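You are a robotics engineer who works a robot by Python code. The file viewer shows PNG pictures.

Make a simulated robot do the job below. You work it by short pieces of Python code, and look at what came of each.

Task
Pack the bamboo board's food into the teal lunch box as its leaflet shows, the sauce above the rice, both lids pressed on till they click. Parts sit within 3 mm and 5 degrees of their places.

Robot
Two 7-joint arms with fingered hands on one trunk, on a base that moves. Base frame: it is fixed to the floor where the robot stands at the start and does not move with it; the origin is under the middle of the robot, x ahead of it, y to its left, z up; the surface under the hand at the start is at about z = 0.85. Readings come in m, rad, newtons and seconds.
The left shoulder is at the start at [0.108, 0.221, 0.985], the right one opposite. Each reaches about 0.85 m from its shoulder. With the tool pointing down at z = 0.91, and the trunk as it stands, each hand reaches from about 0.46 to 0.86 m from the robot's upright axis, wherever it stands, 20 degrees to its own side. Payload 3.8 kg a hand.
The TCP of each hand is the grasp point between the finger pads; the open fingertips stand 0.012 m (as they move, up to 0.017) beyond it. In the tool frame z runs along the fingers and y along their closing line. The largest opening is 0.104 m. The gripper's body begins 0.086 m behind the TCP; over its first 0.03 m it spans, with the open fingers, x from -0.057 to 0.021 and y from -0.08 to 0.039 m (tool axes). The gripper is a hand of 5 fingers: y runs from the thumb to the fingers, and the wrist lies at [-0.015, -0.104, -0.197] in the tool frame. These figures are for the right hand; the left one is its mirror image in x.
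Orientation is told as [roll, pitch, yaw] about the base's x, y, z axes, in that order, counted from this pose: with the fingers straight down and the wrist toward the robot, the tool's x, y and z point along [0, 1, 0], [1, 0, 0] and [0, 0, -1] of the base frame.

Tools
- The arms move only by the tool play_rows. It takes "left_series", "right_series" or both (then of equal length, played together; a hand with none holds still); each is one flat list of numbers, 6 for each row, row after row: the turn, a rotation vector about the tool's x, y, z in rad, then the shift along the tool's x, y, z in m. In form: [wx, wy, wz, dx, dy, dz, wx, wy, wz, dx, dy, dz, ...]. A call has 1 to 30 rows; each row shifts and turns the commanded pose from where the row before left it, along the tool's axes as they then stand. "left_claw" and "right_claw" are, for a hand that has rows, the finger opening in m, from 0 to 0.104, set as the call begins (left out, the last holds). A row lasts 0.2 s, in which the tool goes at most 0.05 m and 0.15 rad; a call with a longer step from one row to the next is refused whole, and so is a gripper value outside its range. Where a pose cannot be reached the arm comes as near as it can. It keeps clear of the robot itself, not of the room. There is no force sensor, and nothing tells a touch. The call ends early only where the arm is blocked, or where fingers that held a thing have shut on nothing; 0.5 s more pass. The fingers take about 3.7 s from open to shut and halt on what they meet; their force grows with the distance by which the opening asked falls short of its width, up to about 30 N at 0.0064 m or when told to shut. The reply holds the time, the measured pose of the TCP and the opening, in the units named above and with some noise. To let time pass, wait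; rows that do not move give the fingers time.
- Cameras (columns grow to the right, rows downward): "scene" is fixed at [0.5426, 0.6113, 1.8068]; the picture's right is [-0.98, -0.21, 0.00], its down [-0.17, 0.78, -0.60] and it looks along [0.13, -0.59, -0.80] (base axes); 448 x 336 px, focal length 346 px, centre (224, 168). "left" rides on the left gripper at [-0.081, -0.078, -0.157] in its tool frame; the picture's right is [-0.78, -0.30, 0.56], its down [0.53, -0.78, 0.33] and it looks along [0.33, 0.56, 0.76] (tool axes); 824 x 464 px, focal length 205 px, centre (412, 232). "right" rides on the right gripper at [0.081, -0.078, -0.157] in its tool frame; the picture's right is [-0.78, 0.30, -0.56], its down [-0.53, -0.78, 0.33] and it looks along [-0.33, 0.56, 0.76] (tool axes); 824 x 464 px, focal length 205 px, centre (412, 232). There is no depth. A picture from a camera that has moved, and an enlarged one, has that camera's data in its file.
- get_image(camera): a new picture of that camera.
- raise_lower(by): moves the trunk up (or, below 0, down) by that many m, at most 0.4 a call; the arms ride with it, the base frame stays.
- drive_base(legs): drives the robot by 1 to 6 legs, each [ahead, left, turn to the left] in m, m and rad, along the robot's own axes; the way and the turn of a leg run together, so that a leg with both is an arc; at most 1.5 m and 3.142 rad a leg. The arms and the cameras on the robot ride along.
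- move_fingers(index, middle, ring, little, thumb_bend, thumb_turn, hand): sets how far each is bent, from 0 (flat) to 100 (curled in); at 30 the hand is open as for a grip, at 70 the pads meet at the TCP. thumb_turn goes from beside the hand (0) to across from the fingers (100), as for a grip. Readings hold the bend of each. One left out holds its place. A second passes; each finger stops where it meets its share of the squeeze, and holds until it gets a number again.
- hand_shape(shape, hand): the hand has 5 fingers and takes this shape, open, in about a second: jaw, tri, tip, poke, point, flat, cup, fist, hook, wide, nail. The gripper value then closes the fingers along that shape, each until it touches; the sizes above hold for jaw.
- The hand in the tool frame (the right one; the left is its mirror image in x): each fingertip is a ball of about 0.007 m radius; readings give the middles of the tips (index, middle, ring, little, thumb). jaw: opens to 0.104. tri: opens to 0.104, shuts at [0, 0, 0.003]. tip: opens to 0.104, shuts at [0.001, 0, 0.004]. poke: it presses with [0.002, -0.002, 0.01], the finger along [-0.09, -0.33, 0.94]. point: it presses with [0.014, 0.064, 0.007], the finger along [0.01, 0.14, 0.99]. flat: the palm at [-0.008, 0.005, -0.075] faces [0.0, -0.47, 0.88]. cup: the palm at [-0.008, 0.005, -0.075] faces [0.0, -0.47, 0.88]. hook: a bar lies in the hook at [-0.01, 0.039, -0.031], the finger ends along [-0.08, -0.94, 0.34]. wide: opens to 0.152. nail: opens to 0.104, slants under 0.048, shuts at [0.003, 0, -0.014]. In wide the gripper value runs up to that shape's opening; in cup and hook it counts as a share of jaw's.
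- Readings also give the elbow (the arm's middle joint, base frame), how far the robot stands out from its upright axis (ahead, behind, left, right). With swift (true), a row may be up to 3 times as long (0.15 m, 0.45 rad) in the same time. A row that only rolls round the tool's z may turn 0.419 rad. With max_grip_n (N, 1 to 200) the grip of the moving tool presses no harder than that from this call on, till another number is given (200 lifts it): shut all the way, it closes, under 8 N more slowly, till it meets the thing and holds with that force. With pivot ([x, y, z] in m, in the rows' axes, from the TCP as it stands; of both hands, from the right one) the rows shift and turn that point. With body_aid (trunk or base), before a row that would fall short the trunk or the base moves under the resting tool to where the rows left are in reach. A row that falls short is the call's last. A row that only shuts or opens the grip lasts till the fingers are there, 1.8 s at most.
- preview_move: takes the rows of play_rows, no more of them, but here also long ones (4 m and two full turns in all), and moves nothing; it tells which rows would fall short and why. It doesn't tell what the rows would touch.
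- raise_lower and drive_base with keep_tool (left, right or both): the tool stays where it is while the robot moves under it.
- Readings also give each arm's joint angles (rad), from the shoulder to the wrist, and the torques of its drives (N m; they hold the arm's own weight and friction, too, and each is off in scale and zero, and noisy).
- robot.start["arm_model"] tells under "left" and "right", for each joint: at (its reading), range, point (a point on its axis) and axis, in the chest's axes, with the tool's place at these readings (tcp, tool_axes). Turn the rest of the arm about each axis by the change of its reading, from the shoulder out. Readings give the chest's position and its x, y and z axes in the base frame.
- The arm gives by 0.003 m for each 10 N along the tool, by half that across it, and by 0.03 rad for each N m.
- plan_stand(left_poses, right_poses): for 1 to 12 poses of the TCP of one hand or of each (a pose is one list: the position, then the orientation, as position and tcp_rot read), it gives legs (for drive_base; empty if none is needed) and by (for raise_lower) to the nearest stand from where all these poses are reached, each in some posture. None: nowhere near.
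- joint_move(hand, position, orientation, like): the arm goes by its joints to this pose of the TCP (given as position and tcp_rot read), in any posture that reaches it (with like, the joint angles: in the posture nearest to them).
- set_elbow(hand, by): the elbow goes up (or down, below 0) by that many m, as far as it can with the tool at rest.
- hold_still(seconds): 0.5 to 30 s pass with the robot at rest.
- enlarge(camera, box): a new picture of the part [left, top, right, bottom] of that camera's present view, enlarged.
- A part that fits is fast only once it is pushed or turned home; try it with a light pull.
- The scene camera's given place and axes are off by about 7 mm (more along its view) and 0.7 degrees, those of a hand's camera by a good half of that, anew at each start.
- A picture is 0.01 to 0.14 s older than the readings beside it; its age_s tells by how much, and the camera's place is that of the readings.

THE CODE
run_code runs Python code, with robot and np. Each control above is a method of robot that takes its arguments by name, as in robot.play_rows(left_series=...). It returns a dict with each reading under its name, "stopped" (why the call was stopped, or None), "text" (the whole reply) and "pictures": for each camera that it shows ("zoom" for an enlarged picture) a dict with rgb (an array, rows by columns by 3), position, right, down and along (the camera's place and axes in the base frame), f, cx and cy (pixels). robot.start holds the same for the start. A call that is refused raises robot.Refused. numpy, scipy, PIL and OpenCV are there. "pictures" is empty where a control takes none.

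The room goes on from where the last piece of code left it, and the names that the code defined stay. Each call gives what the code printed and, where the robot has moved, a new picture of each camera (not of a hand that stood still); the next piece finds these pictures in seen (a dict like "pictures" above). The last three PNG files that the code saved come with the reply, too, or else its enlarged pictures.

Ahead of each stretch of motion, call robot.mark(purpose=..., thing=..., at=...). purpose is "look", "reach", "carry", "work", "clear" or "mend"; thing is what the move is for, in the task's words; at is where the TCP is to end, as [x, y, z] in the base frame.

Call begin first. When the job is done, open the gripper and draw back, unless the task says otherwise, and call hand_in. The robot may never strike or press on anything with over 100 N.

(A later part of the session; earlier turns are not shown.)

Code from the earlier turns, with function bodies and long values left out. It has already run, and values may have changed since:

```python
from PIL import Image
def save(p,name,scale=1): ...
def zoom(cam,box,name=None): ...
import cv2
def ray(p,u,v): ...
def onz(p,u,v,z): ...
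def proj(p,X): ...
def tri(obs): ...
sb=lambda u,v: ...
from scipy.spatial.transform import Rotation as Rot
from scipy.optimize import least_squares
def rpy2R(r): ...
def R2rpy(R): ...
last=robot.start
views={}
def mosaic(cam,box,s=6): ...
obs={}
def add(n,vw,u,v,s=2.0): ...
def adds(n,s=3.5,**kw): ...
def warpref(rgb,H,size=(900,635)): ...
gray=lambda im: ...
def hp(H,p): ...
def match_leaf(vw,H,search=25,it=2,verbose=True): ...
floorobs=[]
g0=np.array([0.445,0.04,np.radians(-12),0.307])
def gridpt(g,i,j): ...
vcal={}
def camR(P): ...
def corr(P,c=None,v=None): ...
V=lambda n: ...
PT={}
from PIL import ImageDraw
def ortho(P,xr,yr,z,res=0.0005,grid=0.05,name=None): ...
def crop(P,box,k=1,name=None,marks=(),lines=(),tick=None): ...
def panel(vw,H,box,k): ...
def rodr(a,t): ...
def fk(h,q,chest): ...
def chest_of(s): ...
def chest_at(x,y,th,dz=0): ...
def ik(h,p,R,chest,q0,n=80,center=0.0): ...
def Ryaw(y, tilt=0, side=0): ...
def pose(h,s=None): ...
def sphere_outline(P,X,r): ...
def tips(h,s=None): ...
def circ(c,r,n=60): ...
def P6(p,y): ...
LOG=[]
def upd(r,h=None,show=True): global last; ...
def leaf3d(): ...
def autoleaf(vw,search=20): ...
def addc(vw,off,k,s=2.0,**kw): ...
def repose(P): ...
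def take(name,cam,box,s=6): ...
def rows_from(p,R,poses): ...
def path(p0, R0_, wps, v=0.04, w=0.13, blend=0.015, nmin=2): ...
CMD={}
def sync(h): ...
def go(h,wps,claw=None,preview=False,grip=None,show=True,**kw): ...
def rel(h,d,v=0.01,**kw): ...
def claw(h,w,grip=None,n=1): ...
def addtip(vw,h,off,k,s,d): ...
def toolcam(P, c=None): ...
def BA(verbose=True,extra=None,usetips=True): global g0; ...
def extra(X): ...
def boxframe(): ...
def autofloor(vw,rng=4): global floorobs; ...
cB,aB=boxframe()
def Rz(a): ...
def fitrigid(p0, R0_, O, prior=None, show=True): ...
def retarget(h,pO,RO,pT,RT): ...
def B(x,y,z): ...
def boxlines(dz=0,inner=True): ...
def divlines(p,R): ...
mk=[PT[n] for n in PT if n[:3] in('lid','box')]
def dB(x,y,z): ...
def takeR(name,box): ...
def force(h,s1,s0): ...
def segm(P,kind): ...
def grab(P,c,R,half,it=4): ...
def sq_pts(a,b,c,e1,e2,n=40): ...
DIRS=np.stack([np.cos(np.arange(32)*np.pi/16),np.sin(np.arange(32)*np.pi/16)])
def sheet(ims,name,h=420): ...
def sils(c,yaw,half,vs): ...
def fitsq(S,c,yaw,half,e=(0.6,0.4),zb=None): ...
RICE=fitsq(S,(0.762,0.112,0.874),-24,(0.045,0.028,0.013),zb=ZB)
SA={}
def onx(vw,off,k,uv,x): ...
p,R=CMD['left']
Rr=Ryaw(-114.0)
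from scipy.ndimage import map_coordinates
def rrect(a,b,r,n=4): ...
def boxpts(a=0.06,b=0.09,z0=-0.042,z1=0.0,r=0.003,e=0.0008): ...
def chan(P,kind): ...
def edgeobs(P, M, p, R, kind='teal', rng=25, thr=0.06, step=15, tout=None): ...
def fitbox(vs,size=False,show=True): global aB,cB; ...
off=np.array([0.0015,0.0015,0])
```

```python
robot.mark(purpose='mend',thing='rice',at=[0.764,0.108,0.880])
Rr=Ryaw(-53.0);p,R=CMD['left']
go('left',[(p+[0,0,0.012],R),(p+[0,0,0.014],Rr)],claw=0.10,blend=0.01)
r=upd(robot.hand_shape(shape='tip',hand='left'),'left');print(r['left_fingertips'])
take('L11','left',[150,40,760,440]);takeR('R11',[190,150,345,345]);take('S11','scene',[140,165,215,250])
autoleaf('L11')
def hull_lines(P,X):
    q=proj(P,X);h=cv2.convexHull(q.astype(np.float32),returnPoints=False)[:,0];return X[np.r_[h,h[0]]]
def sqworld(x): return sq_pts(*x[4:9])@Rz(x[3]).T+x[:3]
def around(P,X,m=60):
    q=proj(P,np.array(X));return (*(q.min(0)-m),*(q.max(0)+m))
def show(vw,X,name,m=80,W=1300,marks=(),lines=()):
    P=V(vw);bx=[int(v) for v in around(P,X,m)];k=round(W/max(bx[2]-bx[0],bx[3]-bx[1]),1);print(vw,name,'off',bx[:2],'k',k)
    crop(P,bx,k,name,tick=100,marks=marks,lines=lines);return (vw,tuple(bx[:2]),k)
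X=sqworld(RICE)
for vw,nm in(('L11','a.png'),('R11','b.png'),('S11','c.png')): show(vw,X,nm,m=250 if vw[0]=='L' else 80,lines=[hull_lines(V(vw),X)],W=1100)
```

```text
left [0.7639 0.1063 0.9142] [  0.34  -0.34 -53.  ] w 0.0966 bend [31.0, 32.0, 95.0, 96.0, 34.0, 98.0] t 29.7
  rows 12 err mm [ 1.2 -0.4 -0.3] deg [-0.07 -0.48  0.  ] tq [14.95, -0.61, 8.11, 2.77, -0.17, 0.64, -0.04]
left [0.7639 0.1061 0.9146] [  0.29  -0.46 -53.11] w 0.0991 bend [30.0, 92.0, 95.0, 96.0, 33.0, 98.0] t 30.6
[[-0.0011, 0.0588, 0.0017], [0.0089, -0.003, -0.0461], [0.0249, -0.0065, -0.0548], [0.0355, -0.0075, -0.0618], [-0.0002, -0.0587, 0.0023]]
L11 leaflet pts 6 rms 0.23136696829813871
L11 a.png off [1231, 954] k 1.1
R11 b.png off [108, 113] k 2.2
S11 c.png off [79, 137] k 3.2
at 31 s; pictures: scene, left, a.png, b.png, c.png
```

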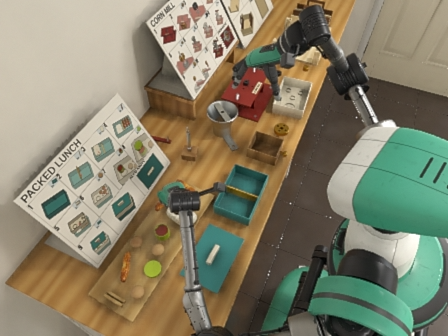

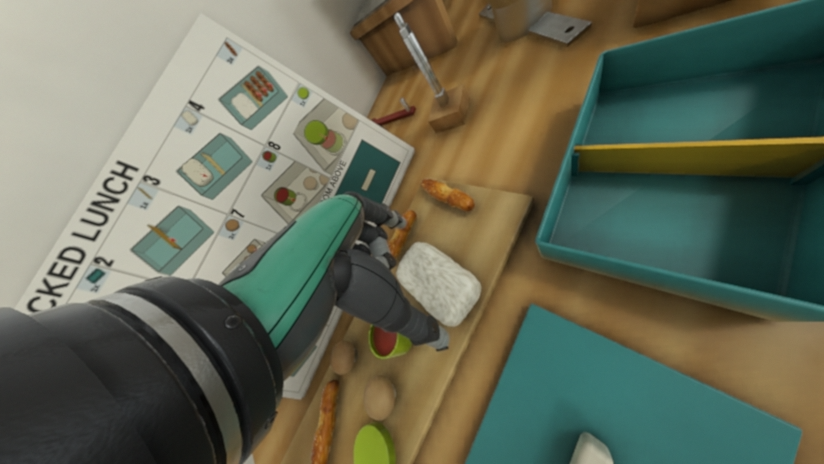

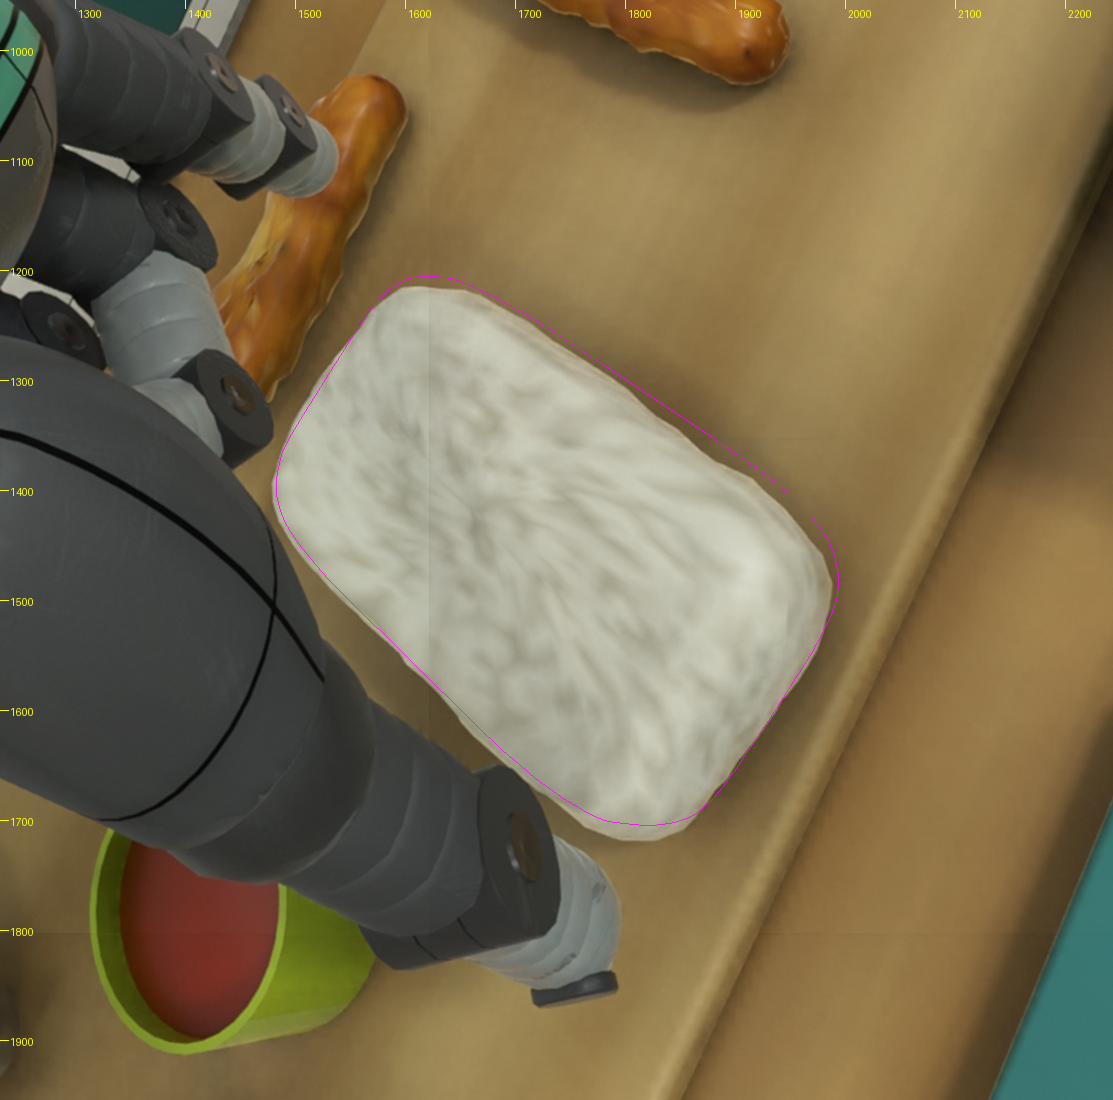

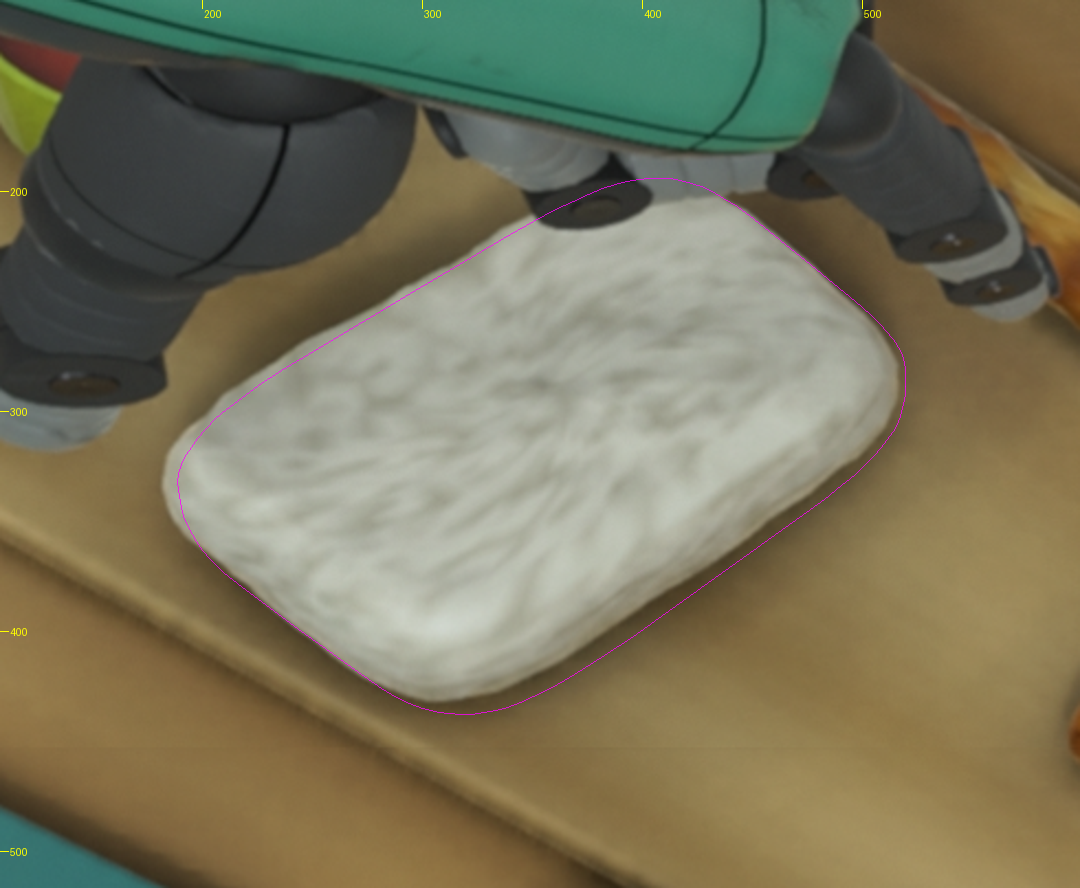

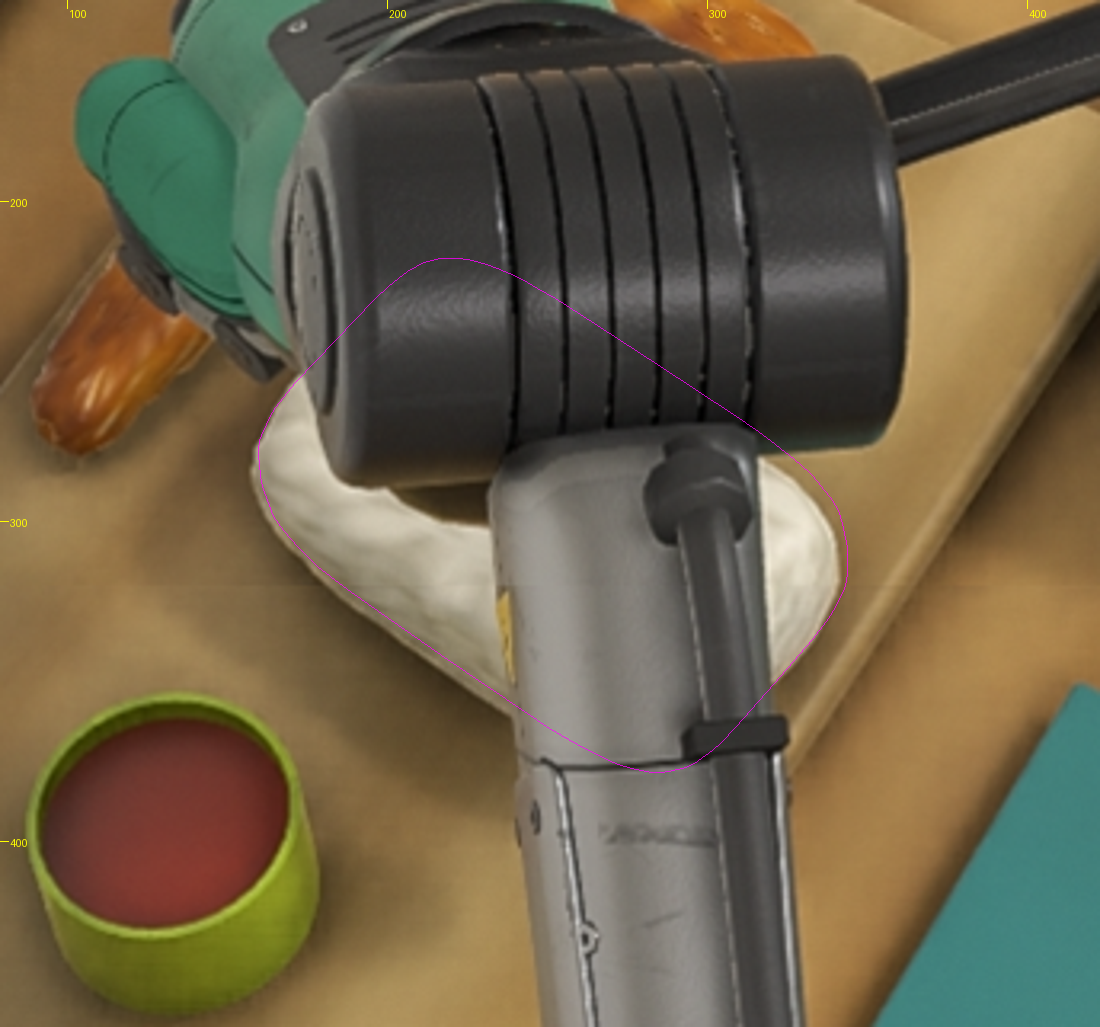

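```python
cL=np.mean([PT['lid'+k] for k in('FR','NR','FL','NL')],0);a_=PT['lidFL']-PT['lidFR']+PT['lidNL']-PT['lidNR'];aL=np.degrees(np.arctan2(a_[1],a_[0]))-90
LIDM=boxpts(z0=-0.0025,z1=0,r=0.001,e=0.0004)
def fitplanar(M,c,a,vs,kind='teal',fz=False,**kw):
    for it in range(2):
        E=[(V(v),edgeobs(V(v),M,c,Rz(a),kind,**kw)) for v in vs];E=[e for e in E if e[1] is not None]
        def res(x): return np.concatenate([((proj(P,m@Rz(a+x[3]*500).T+c+x[:3])-u)*n).sum(1) for P,(m,u,n) in E]+[[x[2]/(0.01 if fz else 1e-6)]])
        s=least_squares(res,np.zeros(4),x_scale=0.001,loss='cauchy',f_scale=1.0);c=c+s.x[:3];a+=s.x[3]*500
    print(c,round(a,2),'n',len(s.fun),'mad',np.median(np.abs(s.fun)).round(2));return c,a
cL,aL=fitplanar(LIDM,cL,aL,['S1','L0','R0','L1','R1','L2'],fz=True)
STATIC=lambda:[(boxpts(),cB,aB),(LIDM,cL,aL)]
def locate(vw,show=True):
    P0=views[vw];pts_=[(PT[n],obs[n][vw]) for n in obs if vw in obs[n] and n in PT and not n.startswith('box')]
    autofloor(vw)
    for it in range(2):
        E=[]
        for M,c,a in STATIC():
            if ((M@Rz(a).T+c-P0['position'])@P0['along']).min()<0.02: continue
            e=edgeobs(V(vw),M,c,Rz(a),step=40)
            if e is not None: E.append((e[0]@Rz(a).T+c,e[1],e[2]))
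        def res(x):
            Q=corr(P0,None,x)
            return np.concatenate([x/np.array([.0012]*3+[.001]*3)]+[((proj(Q,X)-u)*n).sum(1)/(1+0.0006*Q['f']/((X-Q['position'])@Q['along'])) for X,u,n in E]+[(proj(Q,X)-o[:2])/o[2]/1.5 for X,o in pts_]+[(proj(Q,gridpt(g0,a,b))-[u,v])/3 for w,a,b,u,v in floorobs if w==vw])
        s=least_squares(res,vcal.get(vw,np.zeros(6)),x_scale=0.001,loss='soft_l1',f_scale=1.5);vcal[vw]=s.x
    Q=V(vw);T=toolcam(P0);Rt=camR(Q)@camR(T).T;pt=Q['position']-Rt@T['position'];P0['true']=(pt,Rt)
    h=P0['cam']
    if show: print(vw,'n',len(s.fun),'rms',s.fun.std().round(2),'dv',(s.x*1000).round(1),'tcp',pt,'-cmd',((pt-CMD[h][0])*1000).round(1),np.degrees(Rot.from_matrix(Rt@CMD[h][1].T).as_rotvec()).round(2))
    return pt,Rt
locate('L11')
S,ims=sils(RICE[:3],RICE[3],(0.048,0.031,0.015),['L11','R11'])
def posefit(S,x0,free6=False,mask=None):
    M=sq_pts(*x0[4:9])
    def res(d):
        X=M@(Rot.from_rotvec(d[3:]*20).as_matrix()@Rz(x0[3])).T+x0[:3]+d[:3]
        return np.concatenate([(proj(P,X)@DIRS).max(0)-s for P,s in S]+[d[2:5]/(0.003 if free6 else 1e-6)])
    s=least_squares(res,np.zeros(6),x_scale=0.001,loss='cauchy',f_scale=2.5);x=x0.copy();x[:3]+=s.x[:3];x[3]+=np.degrees(s.x[5]*20)
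    print('pose',x[:4],'tilt',np.degrees(s.x[3:5]*20).round(1),'mad',np.median(np.abs(s.fun)).round(2));return x
RICE2=posefit(S,RICE)
def ortho2(P,c,yaw,hx,hy,res=0.0001,circles=(),grid=0.01):
    xs=np.arange(hx,-hx,-res)-res/2;ys=np.arange(hy,-hy,-res)-res/2
    G=np.stack(np.broadcast_arrays(xs[:,None],ys[None,:],0.),-1)@Rz(yaw).T+c
    uv=proj(P,G).astype(np.float32)-0.5
    im=Image.fromarray(cv2.remap(P['rgb'],uv[...,0],uv[...,1],cv2.INTER_CUBIC));d=ImageDraw.Draw(im,'RGBA')
    for k in range(-20,21):
        r=(hx-k*grid)/res;d.line([(0,r),(im.width,r)],fill=(0,0,255,120 if k==0 else 45));d.text((2,r),'%d'%round(k*grid*1000),fill='yellow')
        r=(hy-k*grid)/res;d.line([(r,0),(r,im.height)],fill=(0,0,255,120 if k==0 else 45));d.text((r+2,2),'%d'%round(k*grid*1000),fill='yellow')
    for x,y,r in circles: d.ellipse([(hy-y-r)/res,(hx-x-r)/res,(hy-y+r)/res,(hx-x+r)/res],outline='magenta')
    return np.array(im)
cs=[(0.0475,-0.0272,0.0065),(-0.048,0.0277,0.007)]
sheet([ortho2(V(v),x[:3],x[3],0.06,0.045,circles=cs) for v,x in(('L11',RICE2),('L1',RICE))],'a.png',1100)
sheet([ortho2(V(v),SA[n][:3],SA[n][3],0.055,0.02,grid=0.005) for v,n in(('L11','C'),('L1','C'),('L1','A'),('L1','B'),('L7','C'))],'b.png',980)
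for n,a,b in [('PIP',(221,73),(953,242)),('DIP',(292,109),(994,290)),('tip',(303,157),(1005,296)),('tIP',(521,846),(84,384))]:
    X,e=tri([(V('L11'),1231+a[0]/1.1,954+a[1]/1.1),(V('R11'),108+b[0]/2.2,113+b[1]/2.2)]);p,R=views['L11']['true'];print(n,R.T@(X-p)*1000,e)
```

```text
[0.6424 0.2147 0.8592] -15.07 n 751 mad 0.54
L11 n 111 rms 0.2 dv [-0.6  0.2  0.4  0.1  0.6  1.3] tcp [0.7644 0.1065 0.9135] -cmd [ 1.7 -0.2 -1. ] [-0.11 -0.48 -0.14]
pose [  0.7647   0.11     0.8751 -25.4962] tilt [0. 0.] mad 1.0
PIP [-12.4581  45.2033 -36.5807] [0.0002616664759041287, 0.0002616664759041203]
DIP [ -9.5679  53.0777 -13.7478] [0.00019191202263767426, 0.0001919120226374316]
tip [-1.2432 58.223   3.2963] [0.0008080421305417747, 0.0008080421305416691]
tIP [ -8.7642 -54.7609 -19.3953] [7.9944092063688e-05, 7.994409206368482e-05]
at 31 s; pictures: a.png, b.png
```

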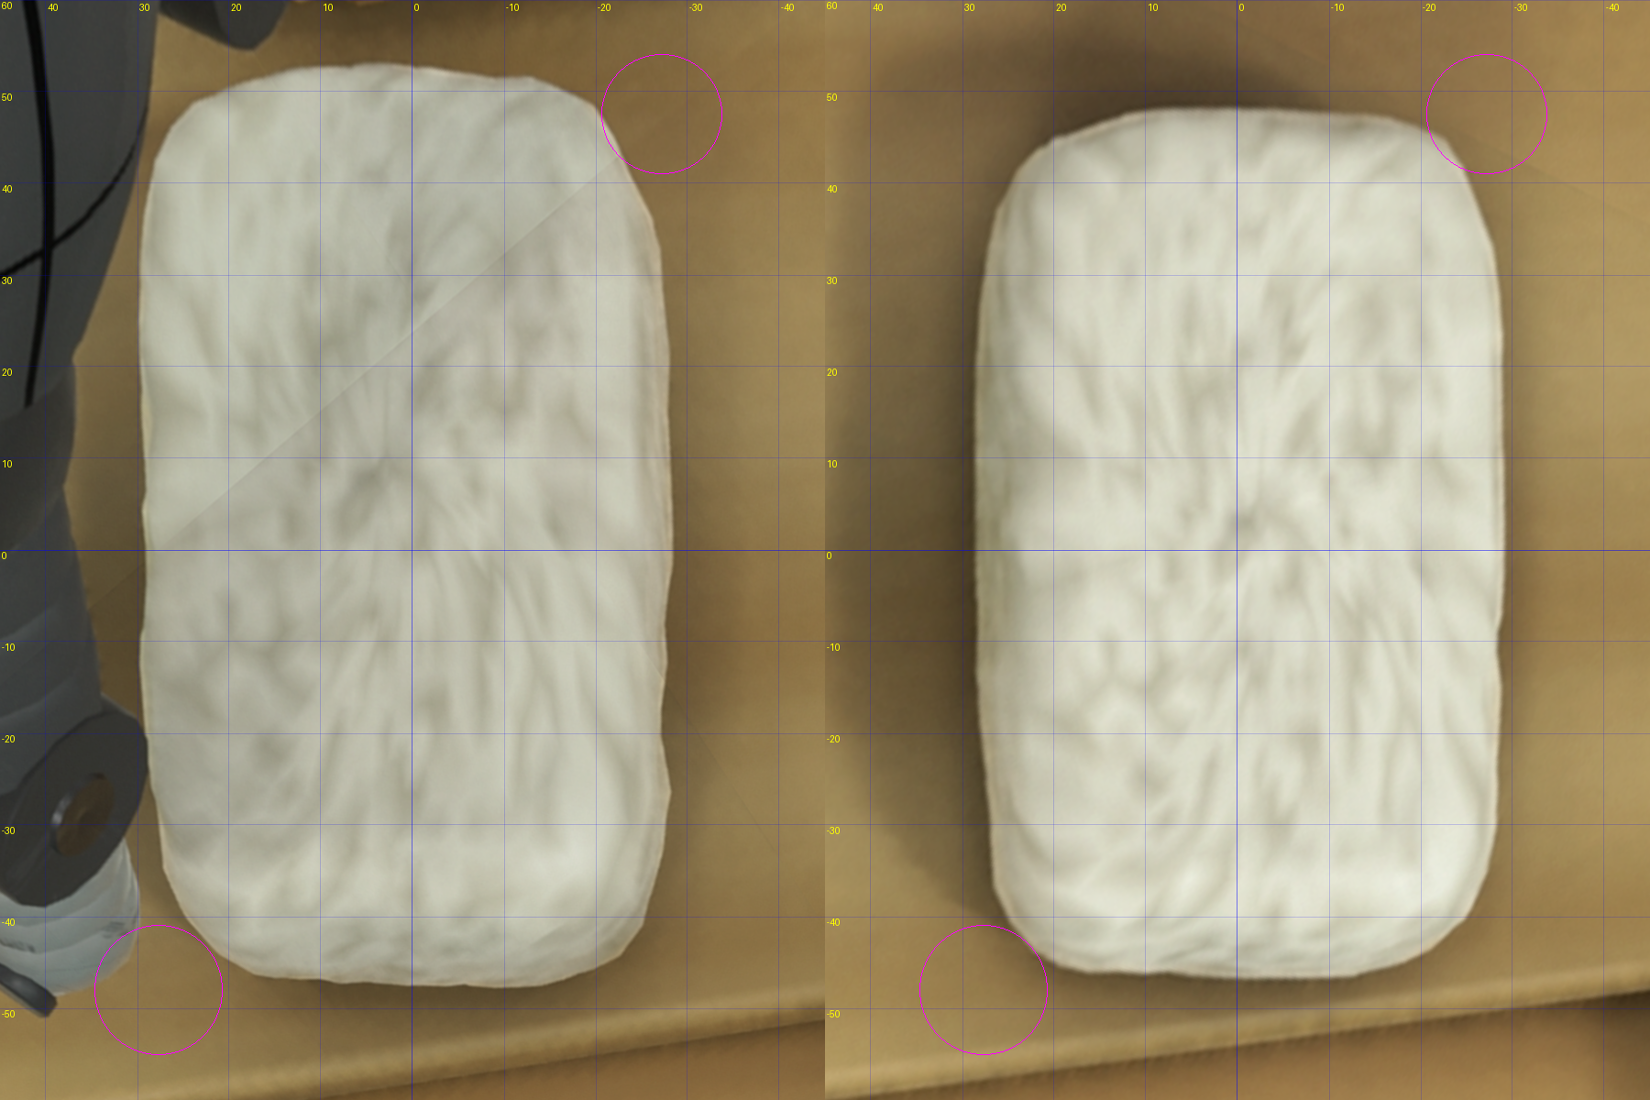

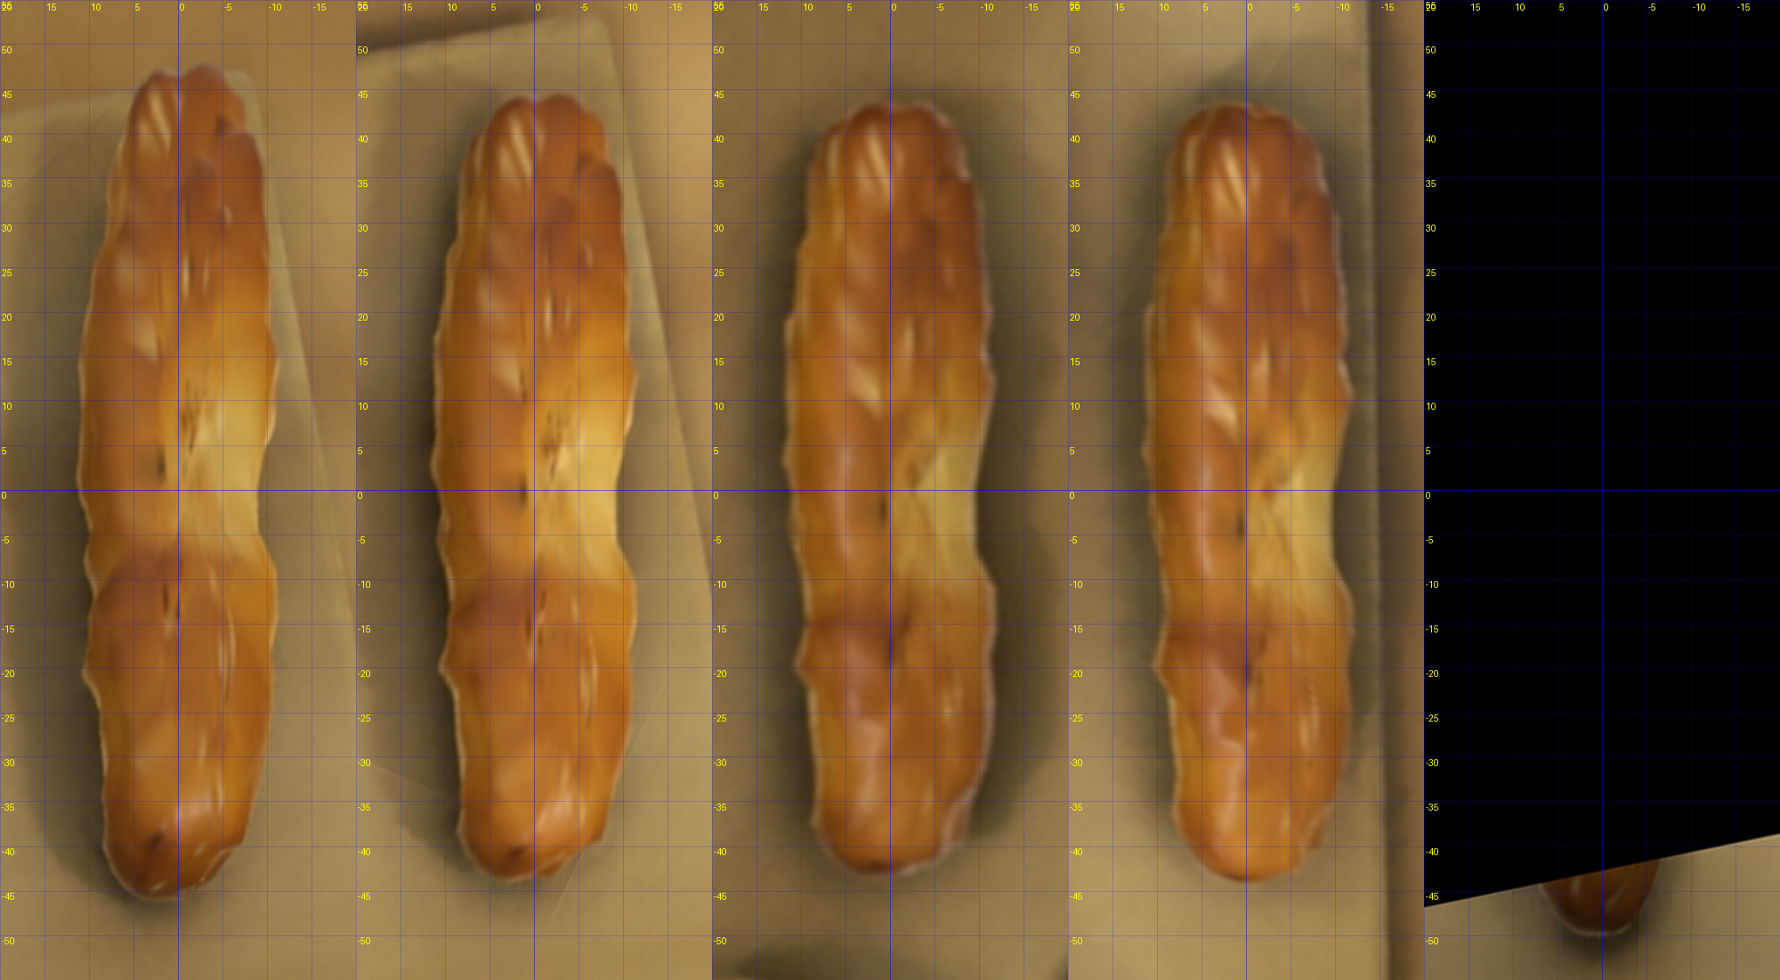

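```python
ch=chest_of(last);q0=last['left_joint angles']
for k,p,y in [('rice',RICE2[:3],6),('riceB',B(0,0.045,-0.02),19.6),('riceBU',B(0,0.045,0.04),19.6),('sB',SA['B'][:3],72),('sBU',SA['B'][:3]+[0,0,.06],72),('sA',SA['A'][:3],101),('sAU',SA['A'][:3]+[0,0,.06],101),('s19',B(0,-0.019,-0.028),-12),('s71',B(0,-0.071,-0.028),-12),('s71U',B(0,-0.071,0.03),-12)]:
    q,e,mg,Ps=ik('left',np.array(p),Ryaw(y),ch,q0,center=0.2);print(k,round(e,4),round(mg,2),q,Ps[3])
cs=[(0.0463,0.0278,0.0065),(-0.0468,-0.028,0.007)]
sheet([ortho2(V(v),x[:3],x[3],0.06,0.045,circles=cs) for v,x in(('L8',RICE),('L1',RICE),('R1',RICE))],'a.png',790)
Rr=Ryaw(5.7);pg=RICE2[:3]+[0,0,0.0032]-np.array([0.001,-0.001,-0.0005])
go('left',[((pg[0],pg[1],0.910),Rr),(pg,Rr),(pg+[0,0,0.06],Rr),(B(0,0.045,0.04),Ryaw(19.6)),(B(0,0.045,-0.02),Ryaw(19.6))],preview=True,blend=0.005)
```

```text
rice 0.0 0.44 [ 1.7939  0.5109 -1.6032  1.7492  0.9234 -1.5633  1.6119] [0.6047 0.4386 1.0824]
riceB 0.0 0.35 [ 2.1475  0.0825 -1.8755  1.8529  1.3721 -1.6599  2.3281] [0.5825 0.3193 1.1766]
riceBU 0.0 0.34 [ 2.3005  0.1003 -1.832   1.8401  1.517  -1.6674  2.254 ] [0.5661 0.3286 1.219 ]
sB 0.016 0.1 [ 1.7226 -0.2782 -1.3741  0.3513  0.7694 -1.9068  2.0402] [0.551  0.22   1.0697]
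sBU 0.0168 0.04 [ 1.8514 -0.2635 -1.4779  0.3727  0.9333 -1.9702  2.0129] [0.5529 0.2232 1.1018]
sA 0.0 0.07 [ 1.8735  0.2869 -1.8712  0.7307  1.4002 -1.9354  2.3799] [0.6071 0.3744 1.0976]
sAU 0.0 0.01 [ 1.9951  0.2711 -1.9384  0.7149  1.4824 -1.9942  2.3288] [0.6033 0.3714 1.1307]
s19 0.0 0.45 [ 1.9282  0.1008 -1.7259  1.8476  1.0358 -1.5536  1.8363] [0.5965 0.3201 1.1182]
s71 0.0 0.33 [ 1.902  -0.0716 -1.7046  1.6522  1.0388 -1.5608  1.8078] [0.5804 0.2722 1.1107]
s71U 0.0 0.33 [ 2.0818 -0.0674 -1.6813  1.6453  1.2171 -1.5439  1.7793] [0.5713 0.2758 1.1624]
19 rows; every row is in reach
left fingertips at the last pose, as now bent (base frame): [[0.663, 0.058, 0.873], [0.601, 0.046, 0.921], [0.592, 0.06, 0.93], [0.587, 0.07, 0.937], [0.552, 0.019, 0.873]]
at 31 s; pictures: scene, a.png
```

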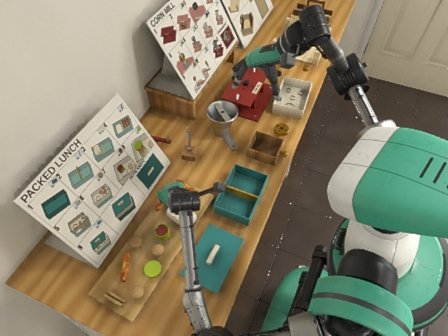

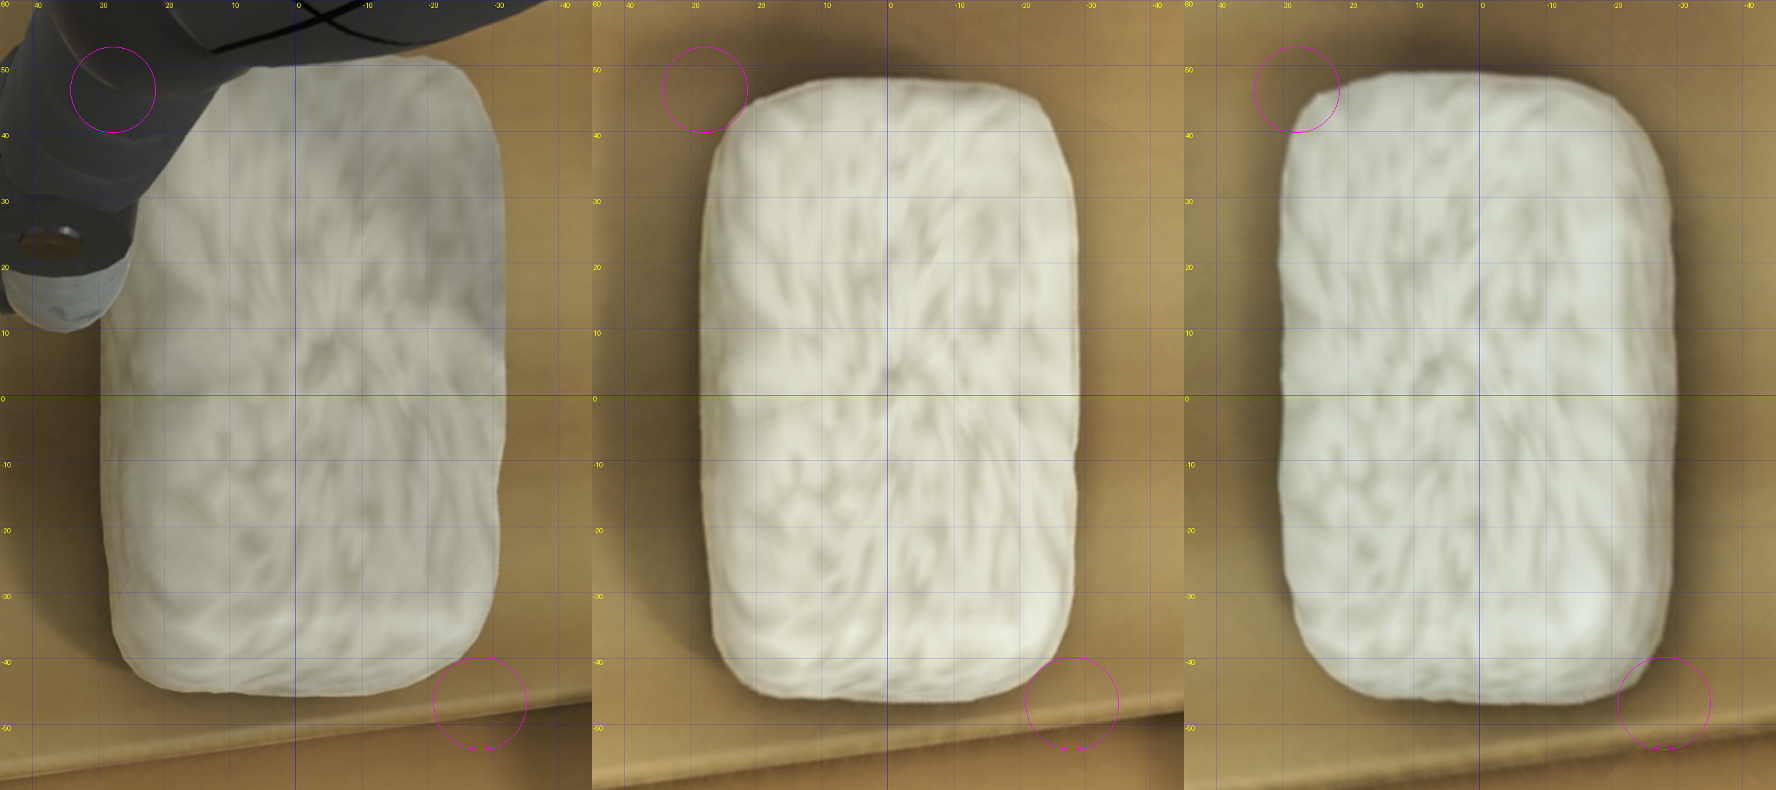

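```python
go('left',[((pg[0],pg[1],0.905),Rr),(pg,Rr,0.008)],claw=0.104,blend=0.004)
take('L12','left',[250,20,824,464]);autoleaf('L12');pt,Rt=locate('L12')
T=np.array(last['left_fingertips'])@Rt.T+pt
print('tips in rice frame',(T[[0,4]]-RICE2[:3])@Rz(RICE2[3])*1000)
X=sqworld(RICE2);show('L12',X,'a.png',m=200,lines=[hull_lines(V('L12'),X)],W=1100)
```

```text
left [0.7659 0.1127 0.8791] [0.11 0.   5.67] w 0.0991 bend [30.0, 93.0, 95.0, 96.0, 33.0, 98.0] t 33.9
  rows 14 err mm [2.2 1.7 0.3] deg [ 0.11  0.01 -0.03] tq [14.7, -1.12, 7.85, 2.46, -0.59, 0.15, -0.09]
L12 leaflet pts 7 rms 0.39776414471757343
L12 n 72 rms 0.29 dv [ 1.2  0.2 -0.3  0.9 -0.4  0.8] tcp [0.7665 0.1117 0.8782] -cmd [ 2.7  0.7 -0.6] [ 0.06 -0.04 -0.1 ]
tips in rice frame [[ 51.7449  31.7004   1.43  ]
 [-49.3313 -28.2208   0.7416]]
L12 a.png off [610, 1009] k 1.1
at 34 s; pictures: scene, left, a.png
```

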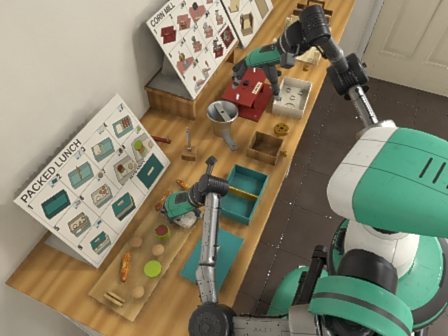

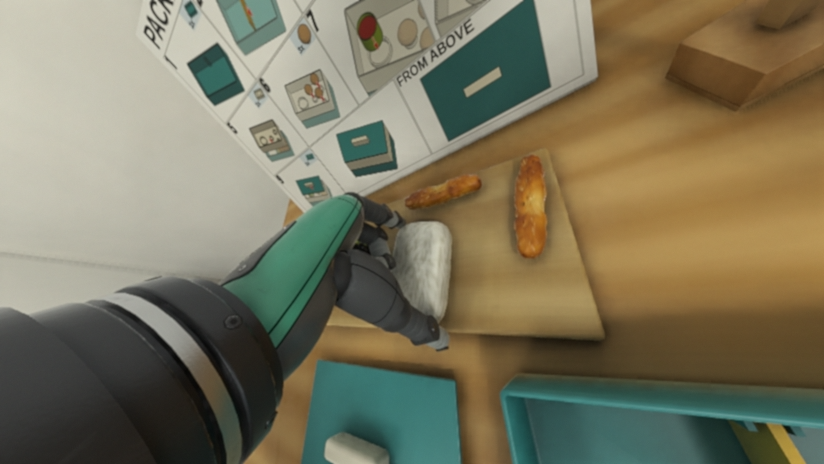

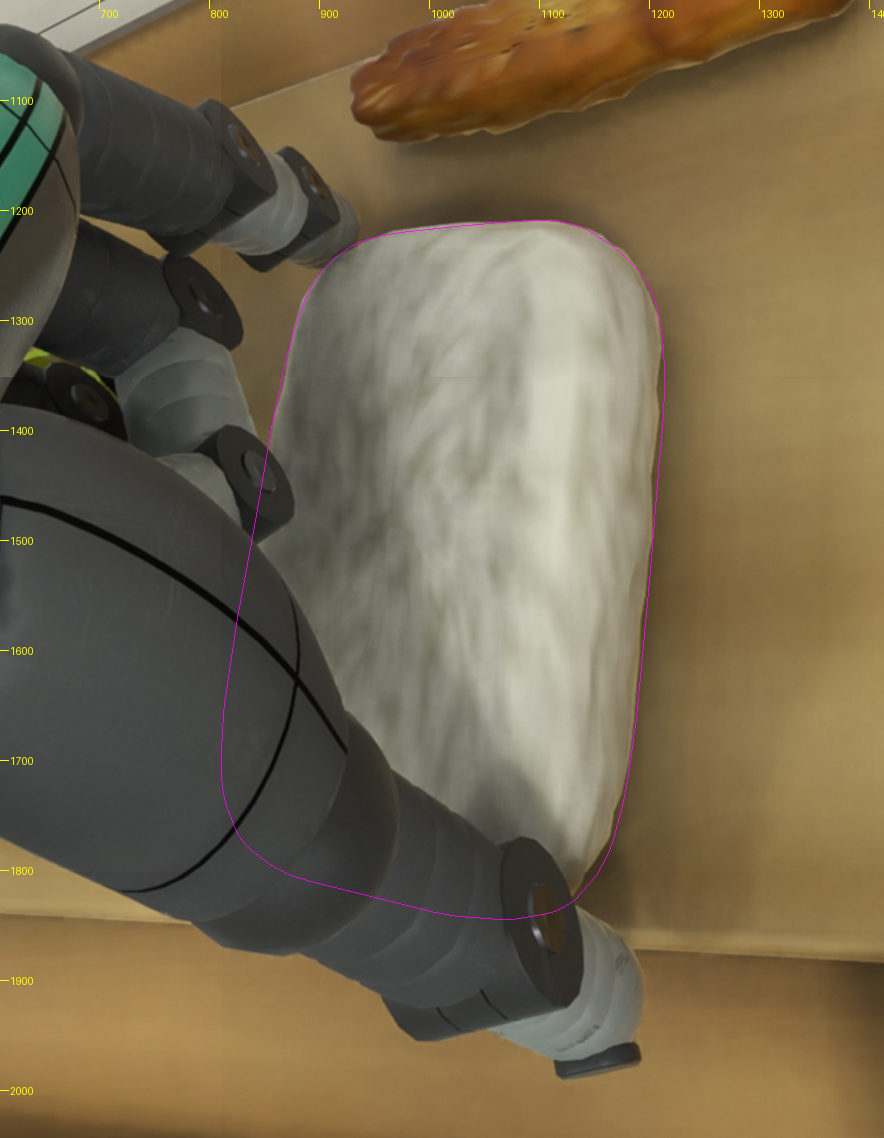

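```python
claw('left',0.0,grip=10)
robot.mark(purpose='carry',thing='rice',at=list(B(0,0.045,-0.022)))
rel('left',(0,0,0.015),v=0.006);print(last['left_fingertips'])
take('L13','left',[250,20,824,464]);autoleaf('L13');pt,Rt=locate('L13');takeR('R13',[190,150,345,345]);take('S13','scene',[140,165,215,250])
x=RICE2.copy();x[2]+=0.015;X=sqworld(x)
for vw,nm in(('L13','a.png'),('R13','b.png'),('S13','c.png')): show(vw,X,nm,m=200 if vw[0]=='L' else 60,lines=[hull_lines(V(vw),X)],W=1000)
```

```text
left [0.7652 0.112  0.8791] [ 0.   -0.11  5.67] w 0.0827 bend [41.0, 96.0, 98.0, 99.0, 38.0, 99.0] t 35.4
  tips [[0.0001, 0.0428, 0.0053], [0.0092, -0.0034, -0.0519], [0.0249, -0.0079, -0.0596], [0.0364, -0.0069, -0.0662], [0.0, -0.046, 0.0038]]
STOPPED: stopped in row 3 (left hand): the held thing left the tool; the commanded pose is now the measured one
left [0.7658 0.1114 0.895 ] [ 0.   -0.11  5.67] w 0.0451 bend [54.0, 100.0, 100.0, 100.0, 53.0, 100.0] t 36.6
clock: 36.6
left_position: [0.7658, 0.1114, 0.895]
left_tcp_rot: [0.0, -0.002, 0.099]
left_gripper_width: 0.0451
left_shape: tip
left_bend: [54.0, 100.0, 100.0, 100.0, 53.0, 100.0]
left_fingertips: [[-0.0001, 0.0273, 0.0041], [0.009, -0.0032, -0.0575], [0.0255, -0.0057, -0.0652], [0.0368, -0.0057, -0.0686], [-0.0007, -0.0301, 0.0024]]
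left_joint angles: [1.422, 0.435, -1.119, 1.751, 0.607, -1.817, 1.346]
left_joint torques: [14.29, -1.43, 7.38, 2.35, -0.5, -0.03, -0.09]
left_elbow: [0.5933, 0.4223, 0.9941]
right_position: [0.5915, -0.091, 1.2287]
right_tcp_rot: [0.004, -0.002, -0.254]
right_gripper_width: 0.1037
right_shape: jaw
right_bend: [30.0, 30.0, 30.0, 30.0, 30.0, 97.0]
right_fingertips: [[0.0055, 0.0579, 0.0029], [-0.0109, 0.059, 0.0032], [-0.0277, 0.0585, 0.0002], [-0.0427, 0.0569, -0.0189], [-0.0005, -0.0581, 0.0027]]
right_joint angles: [2.211, 0.768, -0.988, 1.728, -1.676, 2.011, -2.255]
right_joint torques: [11.26, -2.0, 4.77, -2.08, -0.54, -0.43, 0.04]
right_elbow: [0.3506, -0.2658, 1.1906]
left joints allow a turn about the tool's z of: [2.967, -1.92]
trunk travel left (down, up): [-0.166, 0.29]
robot x, y, heading: [0.1904, 0.1995, -0.254]
stands out: [0.632, 0.359, 0.392, 0.485]
chest position: [0.2199, 0.1899, 1.0898]
chest axes: [[0.9441, -0.2471, -0.2184], [0.2532, 0.9674, 0.0001], [0.2113, -0.0554, 0.9759]]
stopped in row 3 (left hand): the held thing left the tool; the commanded pose is now the measured one
[[-0.0001, 0.0273, 0.0041], [0.009, -0.0032, -0.0575], [0.0255, -0.0057, -0.0652], [0.0368, -0.0057, -0.0686], [-0.0007, -0.0301, 0.0024]]
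L13 leaflet pts 8 rms 0.8976367055322143
L13 n 74 rms 0.38 dv [ 0.6  0.4  1.1  0.3 -0.7  1.3] tcp [0.7672 0.1113 0.8943] -cmd [ 1.4 -0.1 -0.7] [ 0.01  0.01 -0.1 ]
L13 a.png off [614, 1016] k 1.0
R13 b.png off [114, 109] k 2.2
S13 c.png off [94, 144] k 3.3
at 37 s; pictures: scene, left, a.png, b.png, c.png
```

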